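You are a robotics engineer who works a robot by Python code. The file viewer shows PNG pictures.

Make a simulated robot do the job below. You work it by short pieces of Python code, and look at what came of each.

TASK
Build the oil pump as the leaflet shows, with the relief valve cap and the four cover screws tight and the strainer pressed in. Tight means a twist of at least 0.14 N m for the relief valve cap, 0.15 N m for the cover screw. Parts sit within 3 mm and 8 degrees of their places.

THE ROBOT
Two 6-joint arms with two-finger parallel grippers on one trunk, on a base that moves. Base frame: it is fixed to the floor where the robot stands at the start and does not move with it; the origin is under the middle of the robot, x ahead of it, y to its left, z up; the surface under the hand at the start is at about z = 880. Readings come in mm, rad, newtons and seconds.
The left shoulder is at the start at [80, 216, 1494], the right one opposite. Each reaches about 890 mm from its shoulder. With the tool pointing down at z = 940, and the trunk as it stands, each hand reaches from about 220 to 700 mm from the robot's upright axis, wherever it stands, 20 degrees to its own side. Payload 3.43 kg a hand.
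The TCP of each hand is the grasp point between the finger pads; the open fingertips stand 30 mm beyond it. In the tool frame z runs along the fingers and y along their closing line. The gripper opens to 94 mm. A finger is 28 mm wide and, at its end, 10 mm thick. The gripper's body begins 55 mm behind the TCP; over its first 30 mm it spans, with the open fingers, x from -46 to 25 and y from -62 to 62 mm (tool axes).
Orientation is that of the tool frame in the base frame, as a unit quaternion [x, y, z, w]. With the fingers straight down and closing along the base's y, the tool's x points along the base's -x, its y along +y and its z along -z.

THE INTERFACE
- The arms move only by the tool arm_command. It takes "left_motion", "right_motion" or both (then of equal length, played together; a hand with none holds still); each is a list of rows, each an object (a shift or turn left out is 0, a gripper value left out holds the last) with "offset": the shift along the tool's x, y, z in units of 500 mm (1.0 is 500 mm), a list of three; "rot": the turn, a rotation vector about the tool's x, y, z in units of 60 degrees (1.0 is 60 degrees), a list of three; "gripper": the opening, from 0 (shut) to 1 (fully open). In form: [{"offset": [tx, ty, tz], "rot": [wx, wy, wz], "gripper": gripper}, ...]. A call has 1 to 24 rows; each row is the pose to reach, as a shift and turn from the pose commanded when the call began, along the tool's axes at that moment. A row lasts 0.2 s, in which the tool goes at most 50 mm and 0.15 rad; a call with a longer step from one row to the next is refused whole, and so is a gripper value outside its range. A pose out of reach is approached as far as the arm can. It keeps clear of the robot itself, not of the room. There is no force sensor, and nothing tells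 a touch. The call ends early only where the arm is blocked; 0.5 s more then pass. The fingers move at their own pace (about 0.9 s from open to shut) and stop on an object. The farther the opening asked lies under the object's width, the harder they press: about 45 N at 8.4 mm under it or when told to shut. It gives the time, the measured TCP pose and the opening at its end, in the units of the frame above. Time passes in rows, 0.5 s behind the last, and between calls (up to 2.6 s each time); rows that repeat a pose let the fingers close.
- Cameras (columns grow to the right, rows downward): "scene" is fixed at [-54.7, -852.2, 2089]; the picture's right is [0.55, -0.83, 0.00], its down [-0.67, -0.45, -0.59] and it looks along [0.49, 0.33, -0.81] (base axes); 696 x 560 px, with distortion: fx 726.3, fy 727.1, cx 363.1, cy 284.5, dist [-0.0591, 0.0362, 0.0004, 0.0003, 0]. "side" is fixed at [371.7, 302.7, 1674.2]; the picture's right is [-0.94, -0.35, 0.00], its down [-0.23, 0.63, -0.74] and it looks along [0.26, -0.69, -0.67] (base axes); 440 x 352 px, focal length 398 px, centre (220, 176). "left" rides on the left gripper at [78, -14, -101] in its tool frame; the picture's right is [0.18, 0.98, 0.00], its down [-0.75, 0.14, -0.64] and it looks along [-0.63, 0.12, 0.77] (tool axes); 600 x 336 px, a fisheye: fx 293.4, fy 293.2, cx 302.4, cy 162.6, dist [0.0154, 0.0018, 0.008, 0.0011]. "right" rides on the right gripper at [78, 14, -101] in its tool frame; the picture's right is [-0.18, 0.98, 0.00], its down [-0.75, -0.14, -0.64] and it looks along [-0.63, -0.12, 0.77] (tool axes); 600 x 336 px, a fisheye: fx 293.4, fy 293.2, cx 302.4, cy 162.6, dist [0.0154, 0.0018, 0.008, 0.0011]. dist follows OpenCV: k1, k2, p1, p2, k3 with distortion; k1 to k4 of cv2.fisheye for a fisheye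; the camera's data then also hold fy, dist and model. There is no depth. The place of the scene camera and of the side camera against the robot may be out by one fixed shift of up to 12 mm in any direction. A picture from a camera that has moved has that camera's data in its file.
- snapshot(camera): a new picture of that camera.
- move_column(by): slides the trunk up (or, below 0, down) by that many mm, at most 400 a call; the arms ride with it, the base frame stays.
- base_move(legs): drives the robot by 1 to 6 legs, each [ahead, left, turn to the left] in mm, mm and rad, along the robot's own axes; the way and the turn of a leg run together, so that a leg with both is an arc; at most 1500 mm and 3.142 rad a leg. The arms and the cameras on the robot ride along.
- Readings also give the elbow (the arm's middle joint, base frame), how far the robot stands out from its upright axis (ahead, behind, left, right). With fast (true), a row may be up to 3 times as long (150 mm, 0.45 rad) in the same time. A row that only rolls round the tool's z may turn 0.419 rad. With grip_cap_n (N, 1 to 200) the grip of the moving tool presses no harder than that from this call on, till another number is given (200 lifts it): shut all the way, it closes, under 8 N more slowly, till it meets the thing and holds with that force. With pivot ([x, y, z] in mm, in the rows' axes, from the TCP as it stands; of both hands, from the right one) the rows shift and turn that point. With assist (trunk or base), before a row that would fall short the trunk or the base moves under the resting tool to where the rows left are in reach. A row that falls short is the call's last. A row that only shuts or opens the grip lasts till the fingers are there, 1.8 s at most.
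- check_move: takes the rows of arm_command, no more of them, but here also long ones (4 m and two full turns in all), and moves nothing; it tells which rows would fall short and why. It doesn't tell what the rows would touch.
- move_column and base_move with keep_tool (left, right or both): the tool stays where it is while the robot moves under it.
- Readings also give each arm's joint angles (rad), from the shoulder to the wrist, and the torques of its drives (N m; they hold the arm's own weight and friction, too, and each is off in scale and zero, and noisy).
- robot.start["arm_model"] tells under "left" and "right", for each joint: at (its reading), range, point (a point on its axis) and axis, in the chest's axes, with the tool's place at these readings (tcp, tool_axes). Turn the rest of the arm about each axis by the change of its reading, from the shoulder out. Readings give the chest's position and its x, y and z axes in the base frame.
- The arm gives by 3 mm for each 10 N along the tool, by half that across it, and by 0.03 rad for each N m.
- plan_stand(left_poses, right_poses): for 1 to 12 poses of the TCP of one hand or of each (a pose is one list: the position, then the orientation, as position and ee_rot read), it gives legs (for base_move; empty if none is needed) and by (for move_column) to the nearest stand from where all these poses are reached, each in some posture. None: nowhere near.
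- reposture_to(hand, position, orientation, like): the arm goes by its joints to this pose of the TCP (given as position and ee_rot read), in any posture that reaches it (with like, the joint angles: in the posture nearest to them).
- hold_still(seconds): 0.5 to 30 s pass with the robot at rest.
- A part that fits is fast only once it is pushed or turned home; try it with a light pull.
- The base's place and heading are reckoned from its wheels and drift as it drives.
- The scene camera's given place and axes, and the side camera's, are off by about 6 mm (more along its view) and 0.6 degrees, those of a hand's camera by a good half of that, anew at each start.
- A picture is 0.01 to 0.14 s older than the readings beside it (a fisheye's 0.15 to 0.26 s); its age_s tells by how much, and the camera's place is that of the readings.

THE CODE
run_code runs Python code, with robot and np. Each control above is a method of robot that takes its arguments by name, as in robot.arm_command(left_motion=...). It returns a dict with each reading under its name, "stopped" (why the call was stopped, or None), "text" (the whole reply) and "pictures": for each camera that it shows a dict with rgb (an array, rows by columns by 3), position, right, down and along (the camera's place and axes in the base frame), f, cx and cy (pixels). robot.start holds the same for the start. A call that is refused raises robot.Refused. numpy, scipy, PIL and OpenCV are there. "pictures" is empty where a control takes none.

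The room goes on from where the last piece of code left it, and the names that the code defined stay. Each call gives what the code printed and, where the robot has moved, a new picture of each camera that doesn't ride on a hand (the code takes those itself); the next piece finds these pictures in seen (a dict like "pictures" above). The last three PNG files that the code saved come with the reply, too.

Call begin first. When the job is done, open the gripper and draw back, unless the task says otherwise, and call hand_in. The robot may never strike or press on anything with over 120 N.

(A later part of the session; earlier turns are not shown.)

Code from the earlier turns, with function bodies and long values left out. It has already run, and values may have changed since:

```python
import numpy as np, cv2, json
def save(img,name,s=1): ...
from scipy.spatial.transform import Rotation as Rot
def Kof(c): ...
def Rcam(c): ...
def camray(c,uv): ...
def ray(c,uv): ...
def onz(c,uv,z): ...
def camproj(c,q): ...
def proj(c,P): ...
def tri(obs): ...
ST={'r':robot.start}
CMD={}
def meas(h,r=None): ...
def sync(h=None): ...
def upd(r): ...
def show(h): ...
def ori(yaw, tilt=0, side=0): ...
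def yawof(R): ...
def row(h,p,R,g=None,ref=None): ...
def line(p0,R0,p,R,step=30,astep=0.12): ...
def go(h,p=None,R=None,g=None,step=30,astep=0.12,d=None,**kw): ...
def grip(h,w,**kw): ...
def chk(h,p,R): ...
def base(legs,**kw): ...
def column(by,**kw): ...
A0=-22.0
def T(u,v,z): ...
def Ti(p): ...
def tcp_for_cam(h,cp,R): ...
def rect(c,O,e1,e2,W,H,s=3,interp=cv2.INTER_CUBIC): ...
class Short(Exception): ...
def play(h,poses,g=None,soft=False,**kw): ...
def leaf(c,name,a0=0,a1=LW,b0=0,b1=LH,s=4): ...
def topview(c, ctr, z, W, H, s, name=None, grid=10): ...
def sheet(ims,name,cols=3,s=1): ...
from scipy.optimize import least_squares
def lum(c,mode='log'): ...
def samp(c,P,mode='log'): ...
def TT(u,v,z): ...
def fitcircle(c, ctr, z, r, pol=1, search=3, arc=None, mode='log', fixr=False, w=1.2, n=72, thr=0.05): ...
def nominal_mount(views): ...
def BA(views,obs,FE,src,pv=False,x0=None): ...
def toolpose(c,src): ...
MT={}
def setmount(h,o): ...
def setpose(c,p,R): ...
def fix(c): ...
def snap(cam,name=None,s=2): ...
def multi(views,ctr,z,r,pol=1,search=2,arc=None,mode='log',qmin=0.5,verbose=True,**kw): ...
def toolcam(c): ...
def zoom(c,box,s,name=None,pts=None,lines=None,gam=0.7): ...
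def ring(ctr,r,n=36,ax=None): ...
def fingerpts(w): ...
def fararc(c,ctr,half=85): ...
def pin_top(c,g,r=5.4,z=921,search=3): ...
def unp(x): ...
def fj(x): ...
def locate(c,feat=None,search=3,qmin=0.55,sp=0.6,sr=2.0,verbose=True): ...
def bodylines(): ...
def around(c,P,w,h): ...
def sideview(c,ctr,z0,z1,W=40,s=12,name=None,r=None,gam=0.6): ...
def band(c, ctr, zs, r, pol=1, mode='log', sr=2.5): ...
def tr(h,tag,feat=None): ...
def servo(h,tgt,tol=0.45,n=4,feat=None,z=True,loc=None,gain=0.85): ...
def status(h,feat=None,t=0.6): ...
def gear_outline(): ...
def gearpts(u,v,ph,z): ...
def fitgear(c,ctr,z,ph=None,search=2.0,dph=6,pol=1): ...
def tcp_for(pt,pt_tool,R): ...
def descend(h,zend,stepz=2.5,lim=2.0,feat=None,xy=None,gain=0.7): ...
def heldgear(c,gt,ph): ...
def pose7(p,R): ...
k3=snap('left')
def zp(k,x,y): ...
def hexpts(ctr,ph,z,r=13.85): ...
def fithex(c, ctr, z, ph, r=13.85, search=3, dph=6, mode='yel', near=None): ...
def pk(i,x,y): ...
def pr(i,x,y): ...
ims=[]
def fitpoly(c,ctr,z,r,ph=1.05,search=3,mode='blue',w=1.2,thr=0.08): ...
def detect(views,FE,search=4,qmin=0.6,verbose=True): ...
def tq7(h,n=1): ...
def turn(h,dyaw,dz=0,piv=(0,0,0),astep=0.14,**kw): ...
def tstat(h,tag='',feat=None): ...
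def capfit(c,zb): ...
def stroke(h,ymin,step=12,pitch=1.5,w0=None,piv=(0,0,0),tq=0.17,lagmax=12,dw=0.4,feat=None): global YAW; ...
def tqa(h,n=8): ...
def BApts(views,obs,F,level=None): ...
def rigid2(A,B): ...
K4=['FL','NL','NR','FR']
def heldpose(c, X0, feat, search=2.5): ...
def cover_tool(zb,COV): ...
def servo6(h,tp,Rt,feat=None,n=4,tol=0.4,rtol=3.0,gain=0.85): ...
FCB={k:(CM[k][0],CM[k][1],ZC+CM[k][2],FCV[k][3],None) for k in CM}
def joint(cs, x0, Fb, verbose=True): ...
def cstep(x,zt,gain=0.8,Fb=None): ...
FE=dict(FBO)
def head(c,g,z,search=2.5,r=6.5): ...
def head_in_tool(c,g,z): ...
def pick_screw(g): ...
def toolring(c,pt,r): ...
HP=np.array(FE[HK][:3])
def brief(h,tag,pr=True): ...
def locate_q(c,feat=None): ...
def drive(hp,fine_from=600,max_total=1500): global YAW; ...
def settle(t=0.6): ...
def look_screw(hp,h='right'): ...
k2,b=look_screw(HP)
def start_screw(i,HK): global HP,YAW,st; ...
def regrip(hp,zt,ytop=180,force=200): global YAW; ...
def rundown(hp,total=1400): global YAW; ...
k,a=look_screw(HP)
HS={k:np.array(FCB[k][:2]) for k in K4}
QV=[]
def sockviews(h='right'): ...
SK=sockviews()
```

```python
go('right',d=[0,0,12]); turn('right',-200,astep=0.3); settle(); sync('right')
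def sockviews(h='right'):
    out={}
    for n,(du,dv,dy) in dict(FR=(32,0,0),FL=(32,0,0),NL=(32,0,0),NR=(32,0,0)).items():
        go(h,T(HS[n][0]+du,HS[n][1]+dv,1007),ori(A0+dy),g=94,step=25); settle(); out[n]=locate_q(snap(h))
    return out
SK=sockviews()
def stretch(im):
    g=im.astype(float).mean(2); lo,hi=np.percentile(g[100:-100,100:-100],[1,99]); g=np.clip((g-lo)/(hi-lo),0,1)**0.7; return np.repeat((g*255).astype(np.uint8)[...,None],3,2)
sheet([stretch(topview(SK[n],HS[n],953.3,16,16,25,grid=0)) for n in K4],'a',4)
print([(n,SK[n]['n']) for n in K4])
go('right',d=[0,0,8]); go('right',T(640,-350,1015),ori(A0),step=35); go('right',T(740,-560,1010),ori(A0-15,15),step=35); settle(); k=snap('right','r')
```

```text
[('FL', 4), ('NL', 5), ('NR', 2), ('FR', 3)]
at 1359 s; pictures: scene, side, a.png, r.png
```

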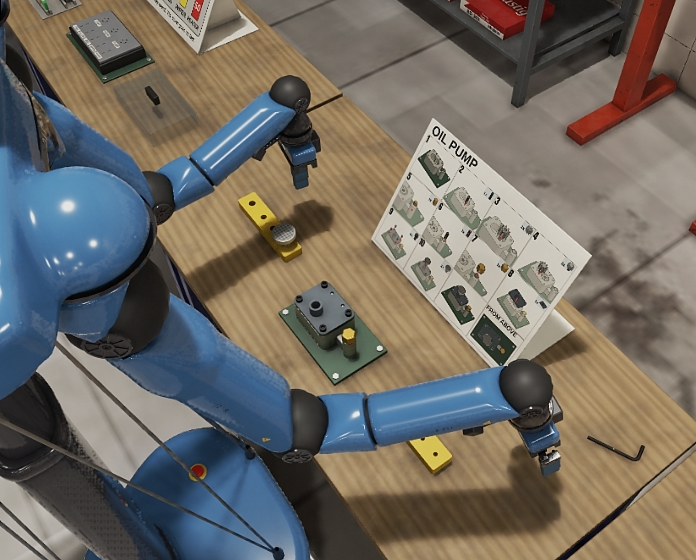

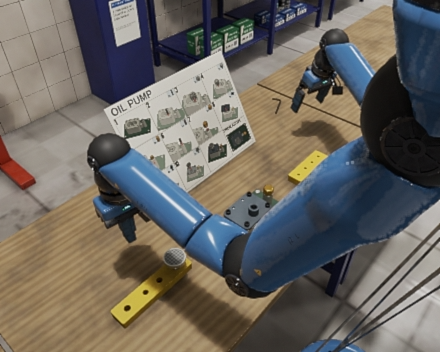

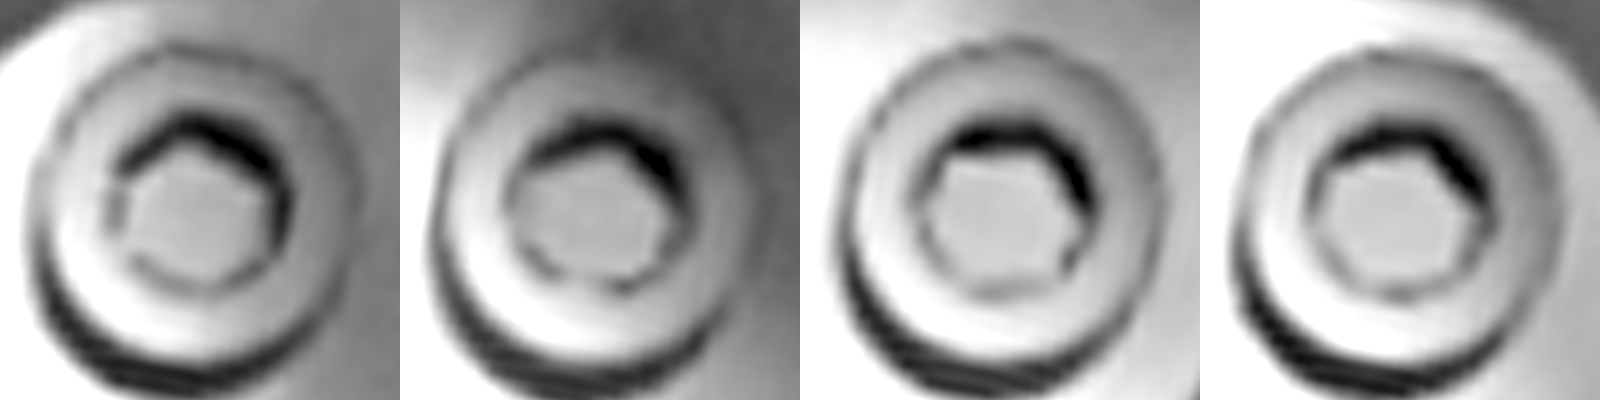

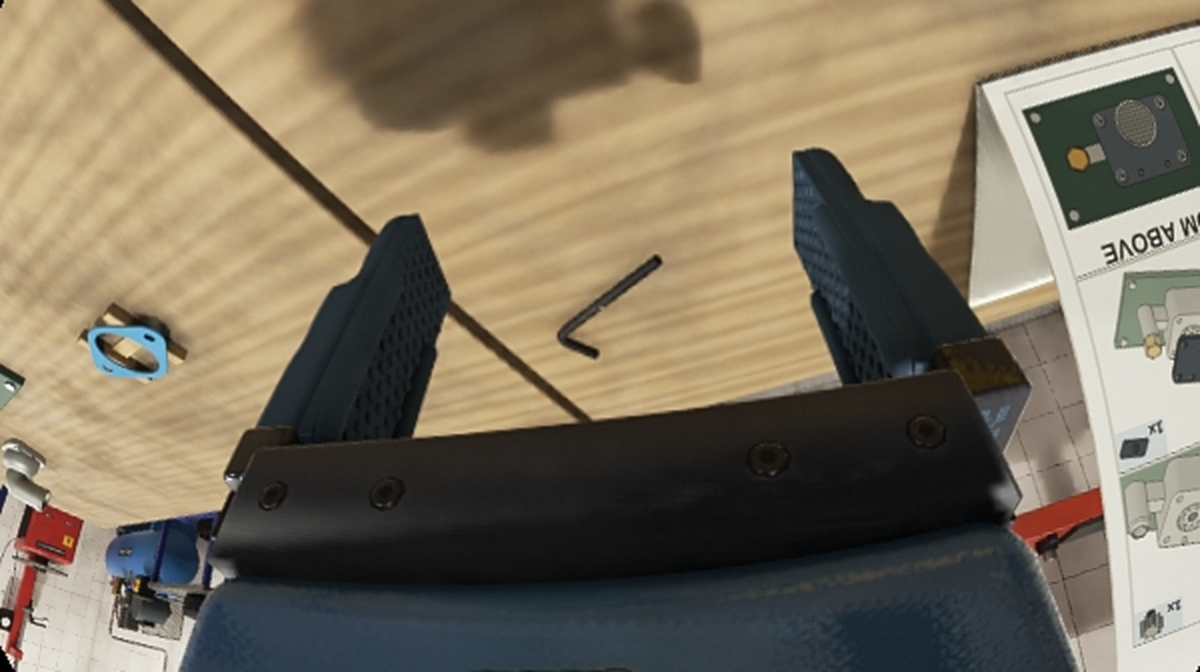

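```python
def sockphase(c,ctr,z=953.3):
    best=(-9,)
    for ph in np.arange(-30,30,1.5):
        nn=[];q=[]
        for k in range(6):
            a=np.radians(ph+30+60*k); n=np.array([np.cos(a),np.sin(a)]); t=np.array([-n[1],n[0]])
            for s in np.linspace(-.42,.42,7): nn.append(n); q.append(n*3.55+t*s*4.1)
        nn=np.array(nn);q=np.array(q)
        g=np.arange(-.8,.81,.2);U,V=np.meshgrid(ctr[0]+g,ctr[1]+g);U=U.ravel()[:,None];V=V.ravel()[:,None]
        d=samp(c,TT(U+q[:,0]+.45*nn[:,0],V+q[:,1]+.45*nn[:,1],z))-samp(c,TT(U+q[:,0]-.45*nn[:,0],V+q[:,1]-.45*nn[:,1],z))
        s=np.nan_to_num(d).mean(1); k=s.argmax()
        if s[k]>best[0]: best=(s[k],ph,U[k,0]-ctr[0],V[k,0]-ctr[1])
    return np.round(best,2)
for n in K4: print(n,sockphase(SK[n],HS[n]),[sockphase(q,HS[n]) for q in QV[1:2]])
print([Ti(onz(k,np.array(q)/2,883)) for q in[(660,259),(562,337),(597,355)]])
AM=robot.start['arm_model']
def fk(h,q,chest=None):
    m=AM[h]; r=ST['r']; R=Rot.identity(); t=np.zeros(3); pts=[]
    for j in range(7):
        ax=np.array(m['axis'][j]); p=np.array(m['point'][j]); pts.append(R.apply(p)+t)
        if np.linalg.norm(ax)<.5: continue
        Rj=Rot.from_rotvec(ax/np.linalg.norm(ax)*(q[j]-m['at'][j])); t=t+R.apply(p-Rj.apply(p)); R=R*Rj
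    C=Rot.from_matrix(np.array(r['chest axes']).T); cp=np.array(r['chest position']) if chest is None else chest
    return cp+C.apply(R.apply(m['tcp'])+t),C*R*Rot.from_matrix(np.array(m['tool_axes']).T),[cp+C.apply(x) for x in pts]
def ik(h,p,R,q0=None,chest=None):
    q0=np.array(ST['r'][h+'_joint angles'] if q0 is None else q0,float); idx=[0,1,3,4,5,6]
    def f(x):
        q=np.zeros(7);q[idx]=x; a,b,_=fk(h,q,chest); return np.r_[(a-p)/200,(b*R.inv()).as_rotvec()]
    s=least_squares(f,q0[idx]); q=np.zeros(7);q[idx]=s.x; rg=np.array(AM[h]['range'])
    return q,np.abs(s.fun).max(),min(min(q[j]-rg[j,0],rg[j,1]-q[j]) for j in idx)
print(fk('right',ST['r']['right_joint angles'])[0],meas('right')[0])
```

```text
FL [ 0.55  6.   -0.4   0.  ] [array([ 0.27,  4.5 , -0.6 ,  0.  ])]
NL [ 0.51 15.   -0.4   0.  ] [array([  0. , -30. ,  -0.8,  -0.8])]
NR [  0.57 -27.    -0.4   -0.2 ] [array([  0.21, -18.  ,  -0.8 ,   0.  ])]
FR [  0.53 -21.    -0.6    0.  ] [array([  0.32, -13.5 ,  -0.8 ,  -0.2 ])]
[array([ 874.26, -583.12,  883.  ]), array([ 914.16, -663.5 ,  883.  ]), array([ 943.52, -653.49,  883.  ])]
[ 476.81 -795.41 1012.15] [ 476.9 -793.3 1011.2]
at 1359 s; pictures: none, as the robot has not moved
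```

```python
print(AM['right']); print(FE); print(MT)
c=snap('right','r.png'); cs=snap('scene','s.png'); cd=snap('side','d.png')
```

```text
{'at': [1.25, 0.46164, 0.0, 1.28421, 0.0, -1.74568, -1.24966], 'range': [[-1.8675, 1.8675], [-1.15192, 2.16421], [0.0, 0.0], [0.03491, 2.56563], [-2.86234, 2.86234], [-2.00713, 2.00713], [-3.00197, 3.00197]], 'point': [[79.7, -215.4, 102.1], [79.7, -215.4, 0.3], [95.0, -261.3, -97.1], [141.1, -400.1, -307.7], [174.7, -501.1, -326.4], [241.7, -702.9, -288.8], [241.7, -702.9, -358.8]], 'axis': [[0.0002, -0.0002, -1.0], [-0.949, -0.3153, -0.0002], [0.0, 0.0, 0.0], [-0.949, -0.3153, -0.0002], [0.3105, -0.9345, 0.1743], [-0.949, -0.3153, -0.0002], [0.0002, -0.0002, -1.0]], 'slides': [False, False, False, False, False, False, False], 'tcp': [241.8, -703.0, -493.8], 'tool_axes': [[-1.0, 0.0003, -0.0002], [0.0003, 1.0, -0.0002], [0.0002, -0.0002, -1.0]]}
{'bNL': (np.float64(568.8747945540866), np.float64(-50.63475459057739), np.float64(893.3687522761344), 6.48, 'hex'), 'bNR': (np.float64(572.2775526632248), np.float64(-228.83470901249044), np.float64(893.1639352588224), 6.48, 'hex'), 'bFR': (np.float64(674.0833191130245), np.float64(-226.8085474308856), np.float64(893.5102221822394), 6.48, 'hex'), 'bFL': (np.float64(671.1489319623308), np.float64(-48.623547272382204), np.float64(893.1135848416586), 6.48, 'hex'), 'DR': (np.float64(652.661248899717), np.float64(-134.14405208149265), np.float64(945.4699663752162), 3.35, None), 'DL': (np.float64(651.9671060566587), np.float64(-98.11112866857718), np.float64(945.4632370506187), 3.35, None)}
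{'left': (array([  77.58,  -15.63, -100.92]), Rotation.from_matrix(array([[ 0.18, -0.75, -0.63],
                            [ 0.98,  0.14,  0.12],
                            [-0.  , -0.64,  0.76]]))), 'right': (array([  75.07,   14.13, -100.03]), Rotation.from_matrix(array([[-0.18, -0.75, -0.63],
                            [ 0.98, -0.13, -0.12],
                            [ 0.01, -0.64,  0.76]])))}
at 1359 s; pictures: r.png.png, s.png.png, d.png.png
```

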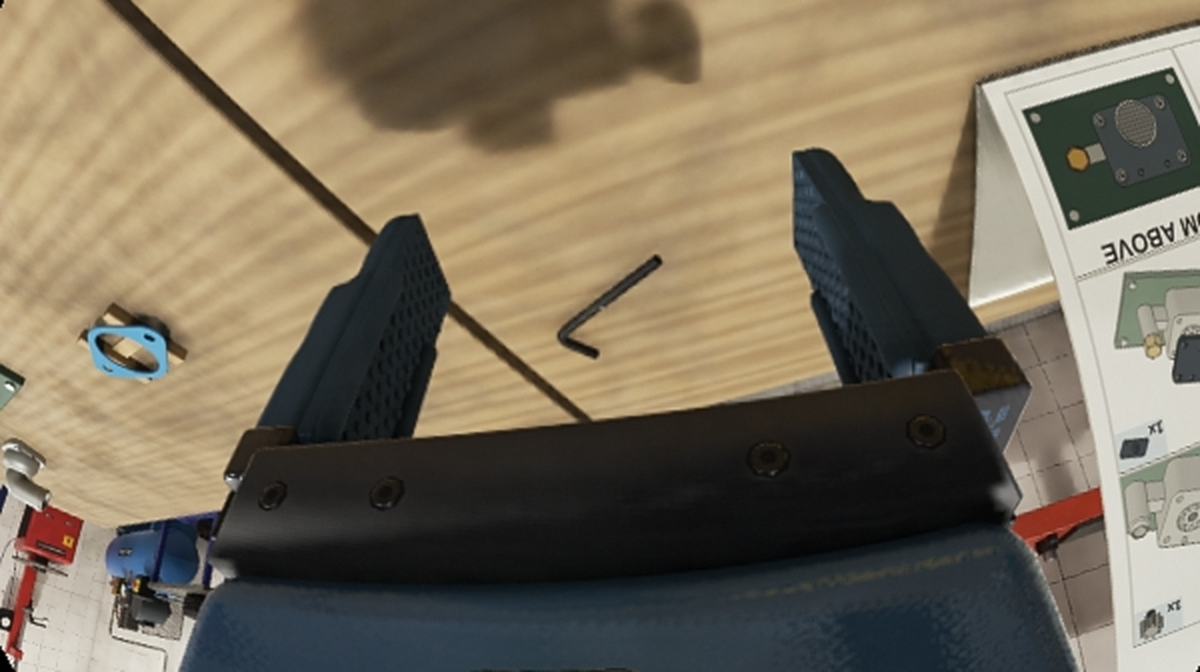

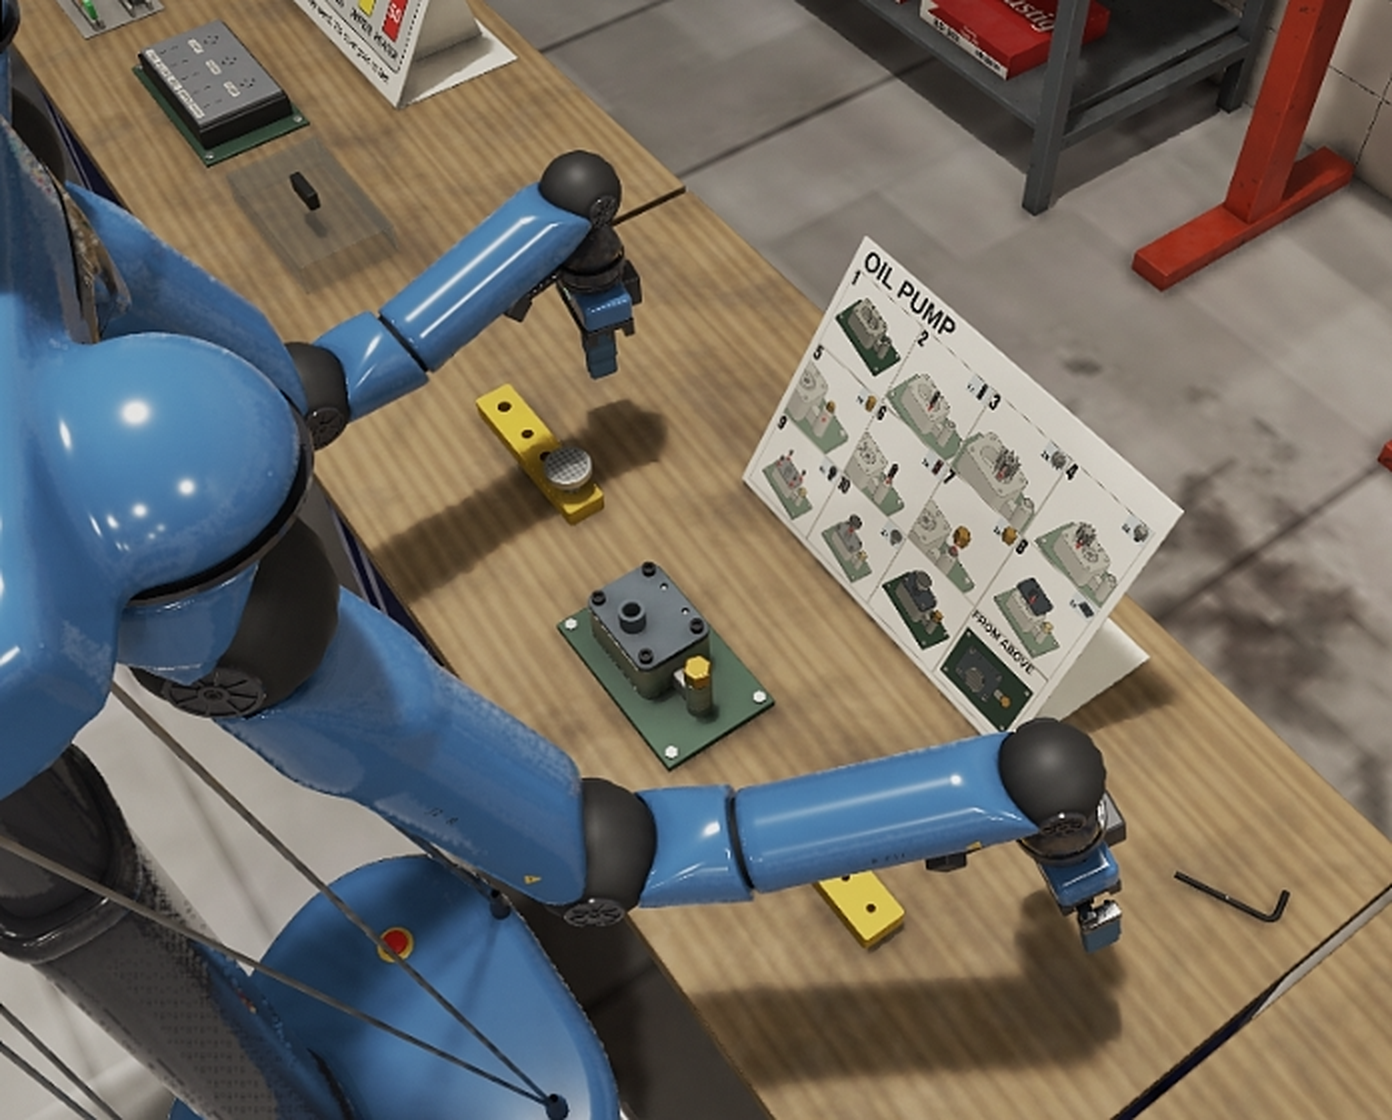

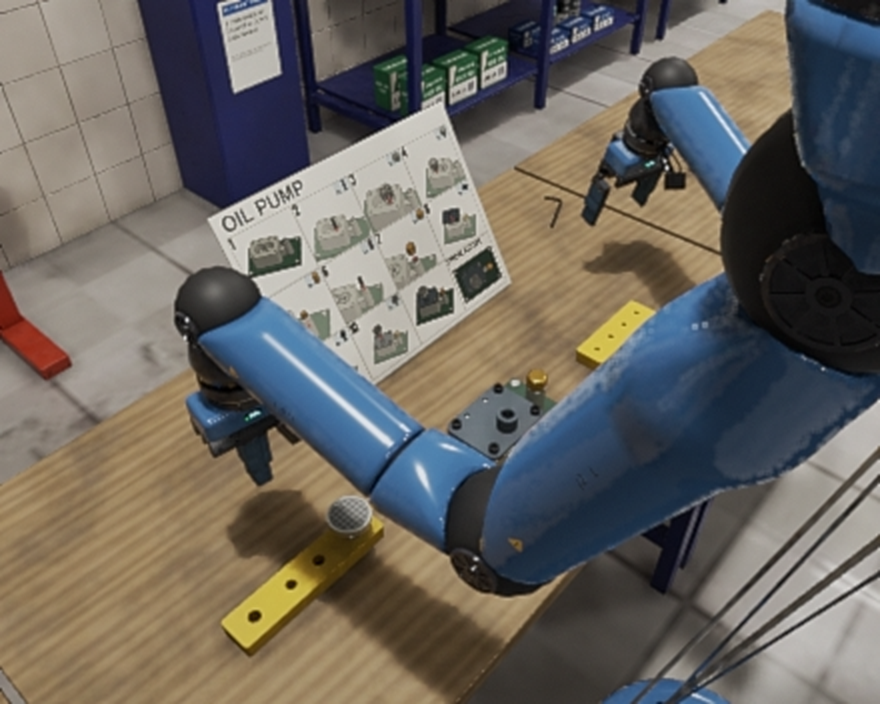

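```python
ch0=np.array(ST['r']['chest position'])
F=np.array([874.3,-583.1]);B=np.array([914.2,-663.5]);Lk=(F-B)/np.linalg.norm(F-B)
G=F-18*Lk; yk=np.degrees(np.arctan2(-Lk[1],-Lk[0])); print(G,yk)
for dz in (0,-40,-70,-90):
    ch=ch0+T(90,0,dz)
    for z in (908,960,1000):
        q,res,m=ik('right',T(G[0],G[1],z),ori(A0+yk),chest=ch); print(dz,z,q.round(2),round(res,4),round(m,2))
# handover search: left tool frame Rl at pl ; key: short leg along left z at x=+9; long arm along -x at z=+22
def rightfrom(pl,Rl,sep=55):
    M=Rl.as_matrix(); xl,yl,zl=M.T
    xr=-xl; yr=zl; zr=np.cross(xr,yr)
    Rr=Rot.from_matrix(np.c_[xr,yr,zr]); g=pl+zl*22-xl*sep
    return g-zr*27,Rr
best=[]
for du in (0,90):
  ch=ch0+T(du,0,0)
  for (u,v,z) in [(640,-300,1020),(700,-300,1020),(650,-100,1060),(700,-100,1060),(600,-20,1020),(700,-20,1020)]:
    for yaw in (-120,-90,-60,-30,0):
        for tilt in (-30,0,30):
            for side in (-45,-25,0,25,45):
                Rl=ori(A0+yaw,tilt,side); pl=T(u,v,z); pr,Rr=rightfrom(pl,Rl)
                if Rr.as_matrix()[2,2]>0.05: continue
                ql,r1,m1=ik('left',pl,Rl,chest=ch)
                if r1>1e-3 or m1<0.1: continue
                qr,r2,m2=ik('right',pr,Rr,chest=ch)
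                if r2>1e-3 or m2<0.1: continue
                best.append((min(m1,m2),du,u,v,z,yaw,tilt,side,ql.round(2),qr.round(2),Ti(Rr.as_matrix()[:,2]).round(2)))
best.sort(key=lambda x:-x[0])
print(len(best))
for b in best[:25]: print(b)
```

```text
[ 882.3  -599.22] -63.606236143769735
0 908 [ 0.5   0.89  0.    0.22  0.   -1.06  0.61] 0.0337 0.18
0 960 [ 0.5   0.81  0.    0.54  0.   -1.35  0.61] 0.0 0.51
0 1000 [ 0.5   0.75  0.    0.79  0.   -1.54  0.61] 0.0 0.47
-40 908 [ 0.5   0.86  0.    0.41  0.   -1.26  0.61] 0.0 0.37
-40 960 [ 0.5   0.75  0.    0.79  0.   -1.54  0.61] 0.0 0.47
-40 1000 [ 0.5   0.73  0.    0.94  0.   -1.67  0.61] 0.0 0.33
-70 908 [ 0.5   0.77  0.    0.67  0.   -1.44  0.61] 0.0 0.56
-70 960 [ 0.5   0.73  0.    0.91  0.   -1.64  0.61] 0.0 0.37
-70 1000 [ 0.5   0.74  0.    1.03  0.   -1.76  0.61] 0.0 0.24
-90 908 [ 0.5   0.75  0.    0.78  0.   -1.53  0.61] 0.0 0.48
-90 960 [ 0.5   0.73  0.    0.97  0.   -1.71  0.61] 0.0 0.3
-90 1000 [ 0.5   0.74  0.    1.08  0.   -1.82  0.61] 0.0 0.19
118
(np.float64(0.7466774085520009), 0, 700, -300, 1020, -60, 30, 0, array([-0.72,  0.4 ,  0.  ,  1.35,  0.17, -1.26, -0.34]), array([ 0.53, -0.13,  0.  ,  1.49, -1.46,  1.07, -0.76]), array([0.87, 0.5 , 0.  ]))
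(np.float64(0.6979031917813692), 0, 640, -300, 1020, -60, 30, 0, array([-0.8 ,  0.28,  0.  ,  1.54,  0.13, -1.31, -0.24]), array([ 0.66, -0.26,  0.  ,  1.61, -1.48,  1.19, -0.76]), array([0.87, 0.5 , 0.  ]))
(np.float64(0.681097683967633), 90, 700, -300, 1020, -60, 30, 0, array([-0.85,  0.22,  0.  ,  1.62,  0.1 , -1.33, -0.19]), array([ 0.74, -0.32,  0.  ,  1.65, -1.5 ,  1.27, -0.77]), array([0.87, 0.5 , 0.  ]))
(np.float64(0.6225447949508338), 0, 700, -300, 1020, -90, 30, 0, array([-0.63,  0.5 ,  0.  ,  1.19,  0.42, -1.38, -0.95]), array([ 0.21, -0.38,  0.  ,  1.7 , -0.71,  0.33, -1.41]), array([ 1., -0., -0.]))
(np.float64(0.6160674773626509), 0, 700, -20, 1020, -30, 30, 0, array([-0.24, -0.01,  0.  ,  1.9 ,  0.14, -1.39, -0.27]), array([-0.18,  0.08,  0.  ,  1.27,  1.76, -0.89,  2.32]), array([0.5 , 0.87, 0.  ]))
(np.float64(0.5739576751092712), 0, 640, -300, 1020, -90, 30, 0, array([-0.71,  0.36,  0.  ,  1.42,  0.39, -1.43, -0.85]), array([ 0.3 , -0.53,  0.  ,  1.78, -0.79,  0.43, -1.36]), array([ 1., -0., -0.]))
(np.float64(0.553765718386974), 90, 700, -300, 1020, -90, 30, 0, array([-0.75,  0.29,  0.  ,  1.52,  0.38, -1.45, -0.8 ]), array([ 0.38, -0.6 ,  0.  ,  1.81, -0.86,  0.52, -1.31]), array([ 1., -0., -0.]))
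(np.float64(0.5148800646153409), 0, 700, -20, 1020, 0, 30, 0, array([-0.39, -0.  ,  0.  ,  1.9 , -0.2 , -1.41,  0.38]), array([-0.13,  0.55,  0.  ,  0.55,  1.63, -1.45,  2.15]), array([-0.,  1.,  0.]))
(np.float64(0.5146496885332945), 90, 640, -300, 1020, -60, 30, 0, array([-0.97,  0.12,  0.  ,  1.75,  0.04, -1.35, -0.08]), array([ 0.97, -0.42,  0.  ,  1.72, -1.55,  1.49, -0.79]), array([0.87, 0.5 , 0.  ]))
(np.float64(0.4858749115572065), 0, 700, -300, 1020, -120, 30, 0, array([-0.6 ,  0.69,  0.  ,  0.86,  0.52, -1.52, -1.51]), array([-0.4 , -0.35,  0.  ,  1.67, -1.75, -0.95, -0.22]), array([ 0.87, -0.5 , -0.  ]))
(np.float64(0.4819312503042199), 0, 700, -100, 1060, -30, 30, 0, array([-0.45,  0.09,  0.  ,  1.92,  0.04, -1.49, -0.07]), array([ 0.04,  0.03,  0.  ,  1.46,  1.62, -1.09,  2.52]), array([0.5 , 0.87, 0.  ]))
(np.float64(0.4707131377939531), 0, 650, -100, 1060, -30, 30, 0, array([-0.52, -0.02,  0.  ,  2.05,  0.  , -1.5 , -0.01]), array([ 0.04, -0.11,  0.  ,  1.61,  1.61, -1.09,  2.53]), array([0.5 , 0.87, 0.  ]))
(np.float64(0.4561200414743918), 0, 700, -20, 1020, -60, 30, 0, array([-0.12,  0.07,  0.  ,  1.81,  0.41, -1.55, -0.86]), array([-0.47, -0.15,  0.  ,  1.51, -0.23,  0.21, -1.87]), array([0.87, 0.5 , 0.  ]))
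(np.float64(0.44986136938181875), 90, 700, -20, 1020, 0, 30, 0, array([-0.52, -0.22,  0.  ,  2.12, -0.26, -1.43,  0.5 ]), array([-0.16,  0.18,  0.  ,  1.14,  1.61, -1.41,  2.36]), array([-0.,  1.,  0.]))
(np.float64(0.43275517497519367), 0, 700, -20, 1020, -30, 30, -25, array([-0.03,  0.1 ,  0.  ,  1.73,  0.63, -1.57, -0.53]), array([-0.31, -0.05,  0.  ,  1.69, -2.32,  0.67,  0.1 ]), array([ 0.64,  0.68, -0.37]))
(np.float64(0.4310716060796299), 90, 640, -300, 1020, -90, 30, 0, array([-0.85,  0.18,  0.  ,  1.68,  0.34, -1.45, -0.69]), array([ 0.77, -0.72,  0.  ,  1.85, -1.15,  0.86, -1.12]), array([ 1., -0., -0.]))
(np.float64(0.42916236031149424), 90, 700, -20, 1020, -30, 30, 0, array([-0.32, -0.25,  0.  ,  2.14,  0.1 , -1.37, -0.19]), array([-0.24, -0.17,  0.  ,  1.53,  1.77, -0.83,  2.33]), array([0.5 , 0.87, 0.  ]))
(np.float64(0.42915098585120814), 0, 600, -20, 1020, 0, 30, 0, array([-0.54, -0.25,  0.  ,  2.14, -0.26, -1.43,  0.52]), array([-0.17,  0.15,  0.  ,  1.18,  1.61, -1.41,  2.37]), array([-0.,  1.,  0.]))
(np.float64(0.4255860978161423), 0, 700, -300, 1020, -30, 30, 0, array([-0.82,  0.4 ,  0.  ,  1.35, -0.16, -1.26,  0.31]), array([ 0.54,  0.24,  0.  ,  1.05,  1.57, -1.58,  2.34]), array([0.5 , 0.87, 0.  ]))
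(np.float64(0.42242054610606283), 0, 700, -100, 1060, -60, 30, 0, array([-0.32,  0.15,  0.  ,  1.85,  0.34, -1.58, -0.65]), array([-0.2 , -0.25,  0.  ,  1.73, -1.31,  0.34, -0.8 ]), array([0.87, 0.5 , 0.  ]))
(np.float64(0.41796319895598133), 90, 700, -100, 1060, -30, 30, 0, array([-0.58, -0.12,  0.  ,  2.15, -0.03, -1.51,  0.05]), array([ 0.05, -0.22,  0.  ,  1.71,  1.61, -1.1 ,  2.52]), array([0.5 , 0.87, 0.  ]))
(np.float64(0.41599950089510407), 0, 700, -300, 1020, -120, 0, 0, array([-0.77,  0.76,  0.  ,  0.84, -0.  , -1.59, -1.32]), array([-0.41, -0.3 ,  0.  ,  1.54, -1.81, -0.97,  0.41]), array([ 0.87, -0.5 ,  0.  ]))
(np.float64(0.4158146030520422), 0, 700, -300, 1020, -90, 0, 0, array([-0.77,  0.76,  0.  ,  0.84, -0.  , -1.59, -0.8 ]), array([ 0.19, -0.35,  0.  ,  1.57, -0.52,  0.4 , -1.08]), array([1., 0., 0.]))
(np.float64(0.4156180799188949), 0, 700, -300, 1020, -60, 0, 0, array([-0.77,  0.75,  0.  ,  0.84, -0.  , -1.59, -0.27]), array([ 0.53, -0.1 ,  0.  ,  1.36, -1.4 ,  1.08, -0.35]), array([ 0.87,  0.5 , -0.  ]))
(np.float64(0.41380761521733533), 90, 700, -100, 1060, -60, 30, 0, array([-0.42, -0.08,  0.  ,  2.11,  0.3 , -1.59, -0.56]), array([-0.3 , -0.49,  0.  ,  1.89, -0.96,  0.28, -1.16]), array([0.87, 0.5 , 0.  ]))
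at 1359 s; pictures: none, as the robot has not moved
```

```python
go('left',T(660,200,1055),ori(A0-10,25),step=30)
go('right',T(720,-570,1050),ori(A0-30,20),g=50,step=30)
base([[90,0,0]])
column(-50); settle(1.5); sync()
go('right',T(G[0]-5,G[1]+5,985),ori(A0+yk),g=50,step=25)
settle(); k1=snap('right','k1'); show('right'); show('left')
```

```text
base [223.9, -198.2, -0.381] [564.0, 412.0, 366.0, 512.0]
chest [223.4, -198.9, 1444.8]
right t 1367.5 p [ 589.7 -878.8  983.7] z-axis [ 0. -0. -1.] yaw -85.5 w 49.9 q [0.501, 0.707, 0.0, 0.97, 0.0, -1.676, 0.616] err [-1.12  0.8  -1.3 ]
left t 1367.5 p [ 766.9  -93.1 1010.5] z-axis [ 0.36 -0.23 -0.91] yaw -31.9 w 0.0 q [0.325, -0.052, 0.0, 2.105, 0.206, -1.662, -0.442] err [-0.3 -1.2  1. ]
at 1367 s; pictures: scene, side, k1.png
```

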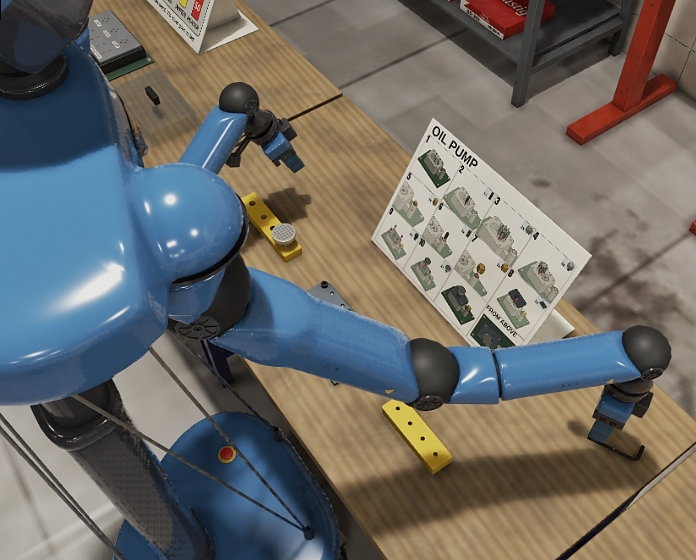

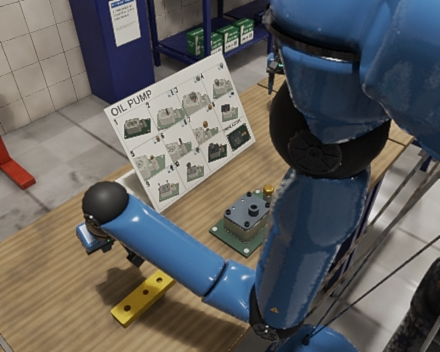

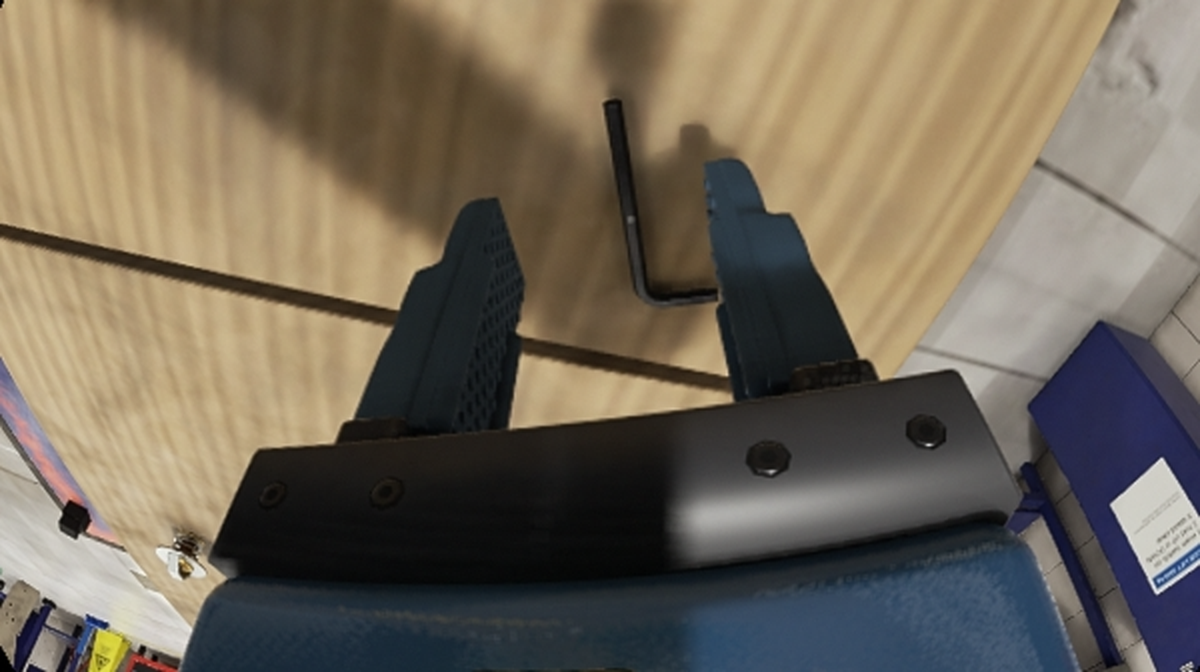

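```python
go('right',T(G[0]+22,G[1]-40,950),ori(A0+yk),g=94,step=20); settle(); k2=snap('right')
go('right',T(G[0],G[1],935),ori(A0+yk),g=94,step=20); settle(); k3=snap('right')
ims=[topview(c,(905,-625),882.6,120,110,6) for c in (k1,k2,k3)]
sheet([(255*(i/255.)**0.6).astype(np.uint8) for i in ims],'kt',3)
save(k2['rgb'],'k2.png',2)
```

```text
time_s: 1369.0
left_position: [766.8, -92.9, 1010.4]
left_ee_rot: [0.268, 0.939, -0.061, 0.207]
left_width: 0.0
left_joint angles: [0.325, -0.049, 0.0, 2.11, 0.208, -1.672, -0.44]
left_joint torques: [-0.61, 7.49, 1.92, 6.69, 0.0, 0.51, 0.01]
left_elbow: [395.7, -28.9, 1081.2]
right_position: [595.8, -923.4, 954.4]
right_ee_rot: [0.679, 0.734, 0.001, 0.0]
right_width: 93.9
right_joint angles: [0.538, 1.033, 0.0, 0.237, 0.0, -1.271, 0.578]
right_joint torques: [-0.46, 23.07, 1.62, 7.41, 0.06, -0.17, 0.02]
right_elbow: [415.0, -692.1, 1289.4]
right hand out of reach, approached as far as the arm can: row 4 (row 4: the arm is stretched; short by 8.0 mm and 0.0 rad)
right joints allow a turn about the tool's z of: [2.443, -3.491]
trunk travel left (down, up): [-774.0, 66.0]
robot x, y, heading: [223.8, -198.2, -0.381]
stands out: [677.0, 412.0, 366.0, 587.0]
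chest position: [223.9, -199.7, 1442.5]
chest axes: [[0.9288, -0.3706, -0.0004], [0.3706, 0.9288, 0.0], [0.0003, -0.0002, 1.0]]
Traceback (most recent call last):
  File "code102", line 1, in <module>
    go('right',T(G[0]+22,G[1]-40,950),ori(A0+yk),g=94,step=20); settle(); k2=snap('right')
    ~~^^^^^^^^^^^^^^^^^^^^^^^^^^^^^^^^^^^^^^^^^^^^^^^^^^^^^^^^
  File "code3", line 46, in go
    return play(h,line(p0,R0,p,R,step,astep),g,**kw)
  File "code5", line 12, in play
    print(r['text']); sync(h); raise Short('err %.1f %.3f'%(e,ea))
                               ^^^^^^^^^^^^^^^^^^^^^^^^^^^^^^^^^^^
Short: err 9.7 0.002
at 1369 s; pictures: scene, side
```

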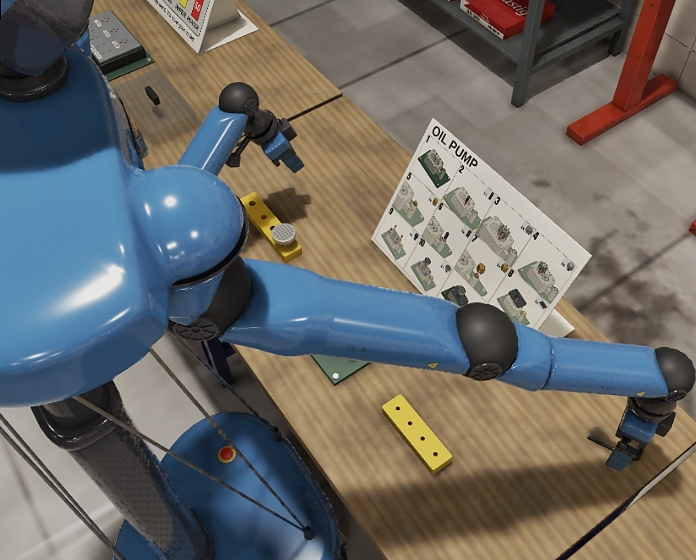

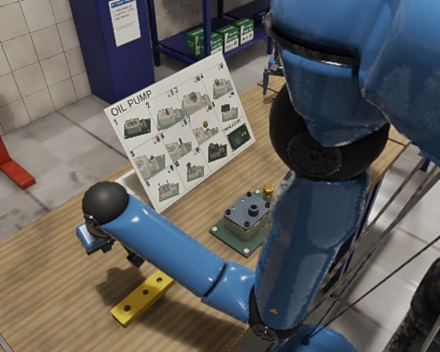

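```python
settle(); k2=snap('right')
go('right',T(G[0],G[1],965),ori(A0+yk),g=94,step=20)
column(-25); settle(1.5); sync()
go('right',T(G[0],G[1],935),ori(A0+yk),g=94,step=20); settle(); k3=snap('right'); show('right')
ims=[topview(c,(905,-625),882.6,120,110,6) for c in (k1,k2,k3)]
sheet([(255*(i/255.)**0.6).astype(np.uint8) for i in ims],'kt',3)
save(k2['rgb'],'k2.png',2)
```

```text
chest [222.6, -199.2, 1419.6]
right t 1374.4 p [ 593.1 -886.3  934.5] z-axis [ 0.  0. -1.] yaw -85.5 w 93.9 q [0.504, 0.749, 0.0, 0.812, 0.0, -1.56, 0.613] err [-0.48 -0.19 -0.5 ]
at 1374 s; pictures: scene, side, k2.png
```

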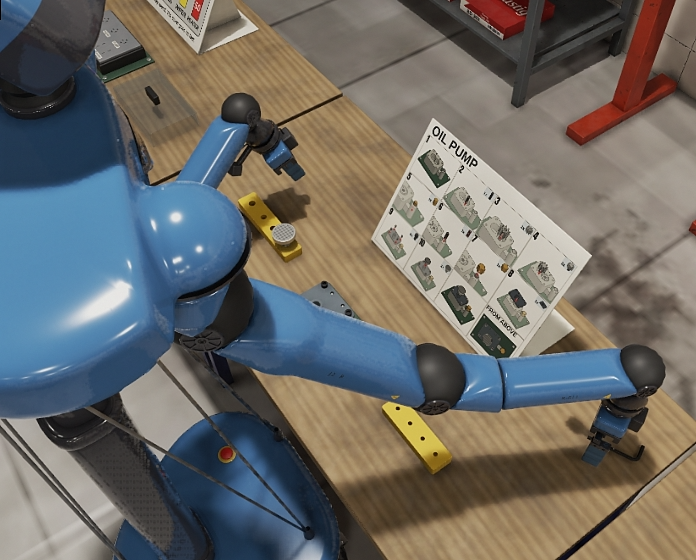

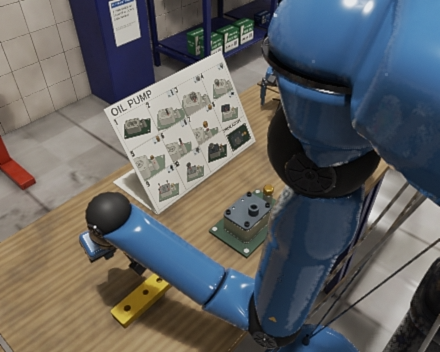

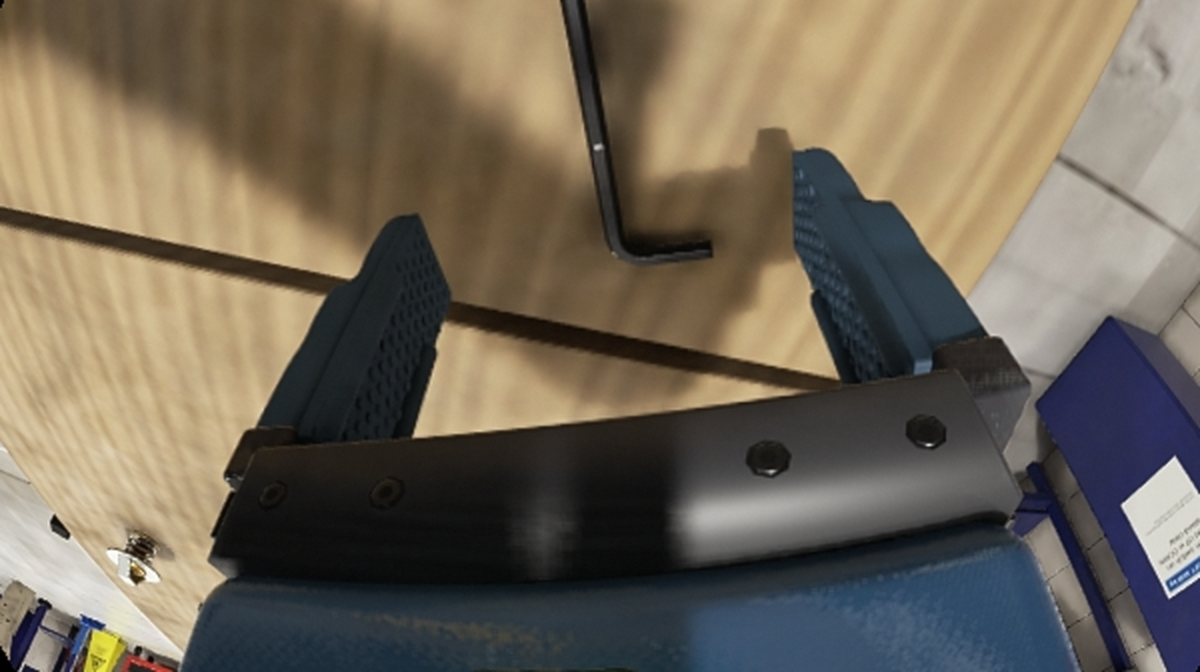

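View kt.png

```text
The path kt.png is not an absolute path, it should start with `/`. Maybe you meant /kt.png?
```

```python
import os; print(os.getcwd())
ims=[topview(c,(905,-625),882.6,110,100,6) for c in (k1,k2,k3)]
save(np.hstack([(255*(i/255.)**0.6).astype(np.uint8) for i in ims]),'kt.png')
```

```text
/workdir/runs/start0
at 1374 s; pictures: kt.png
```

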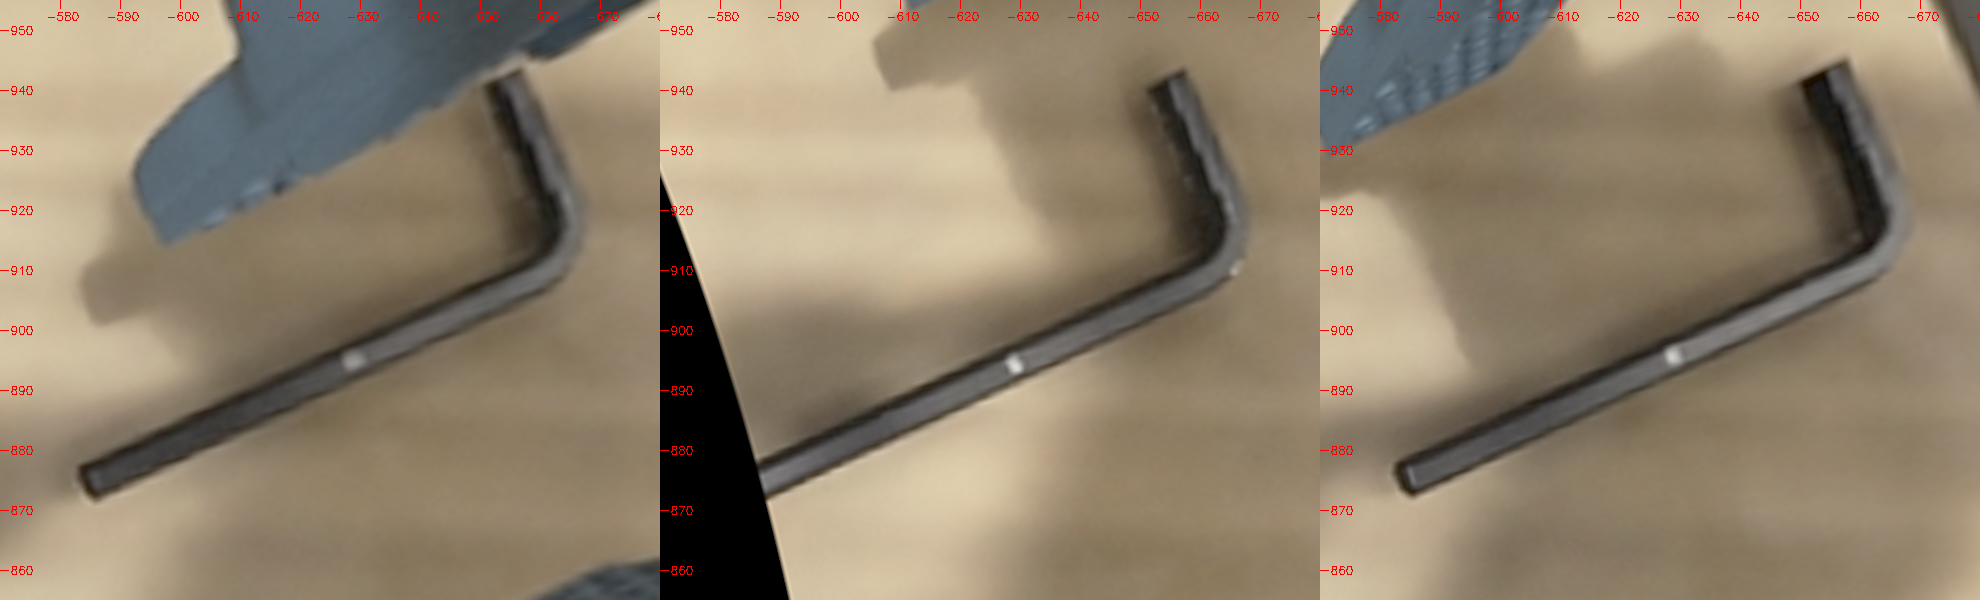

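```python
KEY0=dict(F=(875.3,-584.2),B=(912.7,-666.0),E=(943.3,-654.2),yaw=-65.4)
G=np.array([882.8,-600.6]); yk=-65.4
go('right',T(G[0],G[1],920),ori(A0+yk),g=24,step=5); settle(0.8); show('right')
for z in (915,913,911.5,910.5,909.5,908.5):
    go('right',T(G[0],G[1],z),ori(A0+yk),step=1.5,soft=True); settle(0.5)
    p=Ti(meas('right')[0]); print(z,p,ST['r']['right_joint torques'])
    if p[2]-z>1.3: break
k4=snap('right','k4')
```

```text
right t 1376.4 p [ 591.7 -886.7  919.4] z-axis [-0.01 -0.   -1.  ] yaw -87.4 w 23.5 q [0.503, 0.764, 0.0, 0.737, -0.005, -1.504, 0.644] err [-1.83  0.87 -0.6 ]
915 [ 882.47 -601.2   914.  ] [-0.73, 21.73, 1.01, 7.76, 0.19, -0.11, -0.02]
913 [ 883.34 -599.88  912.4 ] [-0.29, 22.37, 0.84, 7.12, 0.13, -0.08, -0.01]
911.5 [ 883.25 -599.91  910.8 ] [-0.46, 21.38, 1.14, 7.55, 0.13, -0.06, 0.03]
910.5 [ 883.1  -600.08  910.4 ] [0.8, 20.46, 1.19, 6.9, -0.35, -0.04, 0.06]
909.5 [ 883.01 -600.12  910.3 ] [0.93, 19.8, 1.24, 6.0, -0.45, 0.1, 0.08]
908.5 [ 883.01 -600.12  910.3 ] [1.09, 19.29, 0.79, 4.93, -0.4, 0.28, 0.06]
at 1383 s; pictures: scene, side, k4.png
```

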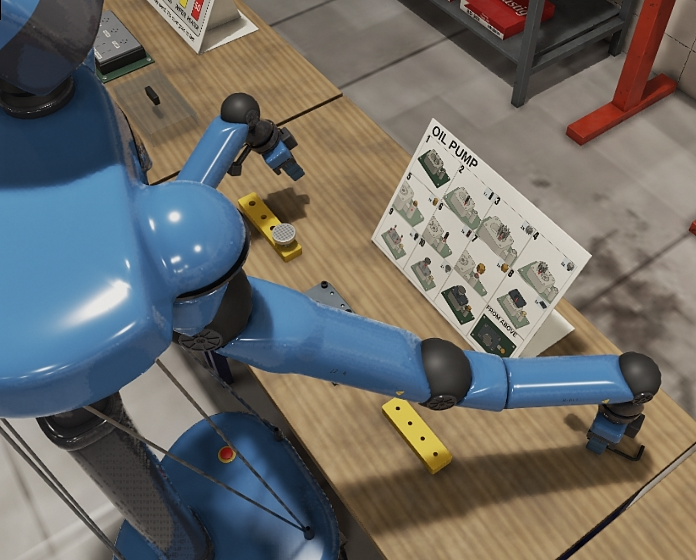

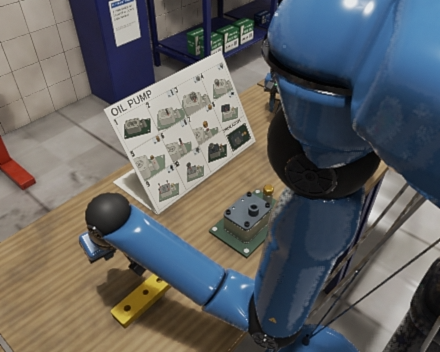

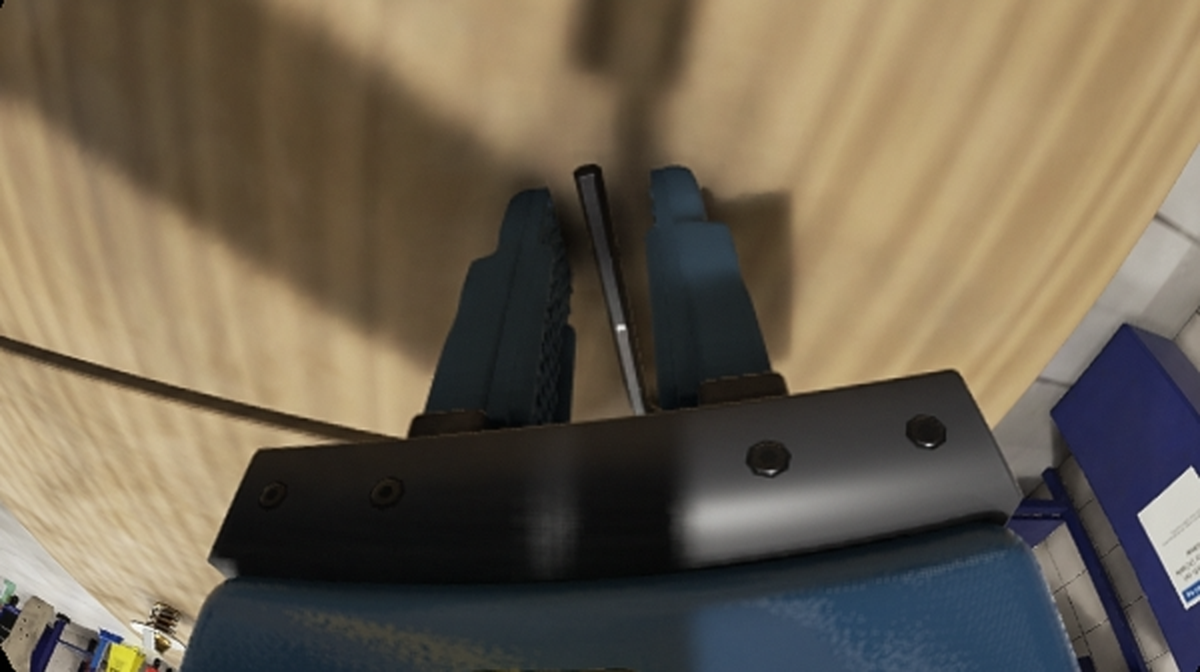

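```python
go('right',T(G[0],G[1],910.8),ori(A0+yk),step=1.5,soft=True); settle(0.5); print(Ti(meas('right')[0]))
print(grip('right',0,grip_cap_n=30)); settle(0.8); show('right'); k5=snap('right')
go('right',d=[0,0,6],step=2); settle(0.6); show('right'); k6=snap('right')
sheet([zoom(k,(250,60,370,220),6,gam=0.6) for k in (k4,k5,k6)],'kz',3)
```

```text
[ 882.75 -600.55  908.6 ]
5.6
right t 1386.2 p [ 592.7 -887.9  909.7] z-axis [ 0. -0. -1.] yaw -87.6 w 6.1 q [0.508, 0.777, 0.0, 0.681, 0.0, -1.456, 0.644] err [-0.83 -0.33 -1.1 ]
right t 1387.9 p [ 592.2 -887.9  915.2] z-axis [ 0.  0. -1.] yaw -87.6 w 6.1 q [0.506, 0.768, 0.0, 0.716, 0.0, -1.484, 0.644] err [-1.33 -0.33 -1.6 ]
at 1388 s; pictures: scene, side
```

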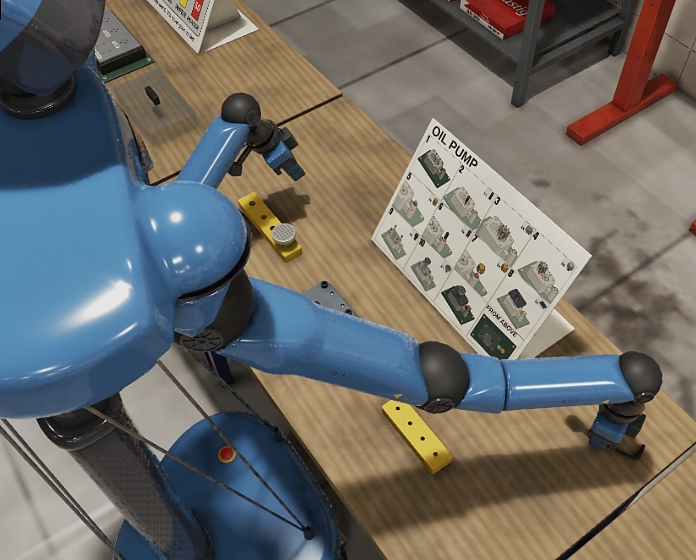

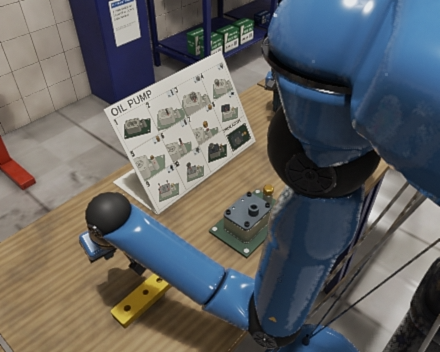

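```python
print(sheet, sorted(os.listdir('.'),key=os.path.getmtime)[-6:])
save(np.hstack([zoom(k,(250,60,370,220),5,gam=0.6) for k in (k4,k5,k6)]),'kz1.png')
```

```text
<function sheet at 0x7f2f37a5e980> ['.shown', 'kz.png', '.new', '.mark', 'pics', '.link']
at 1388 s; pictures: kz1.png
```

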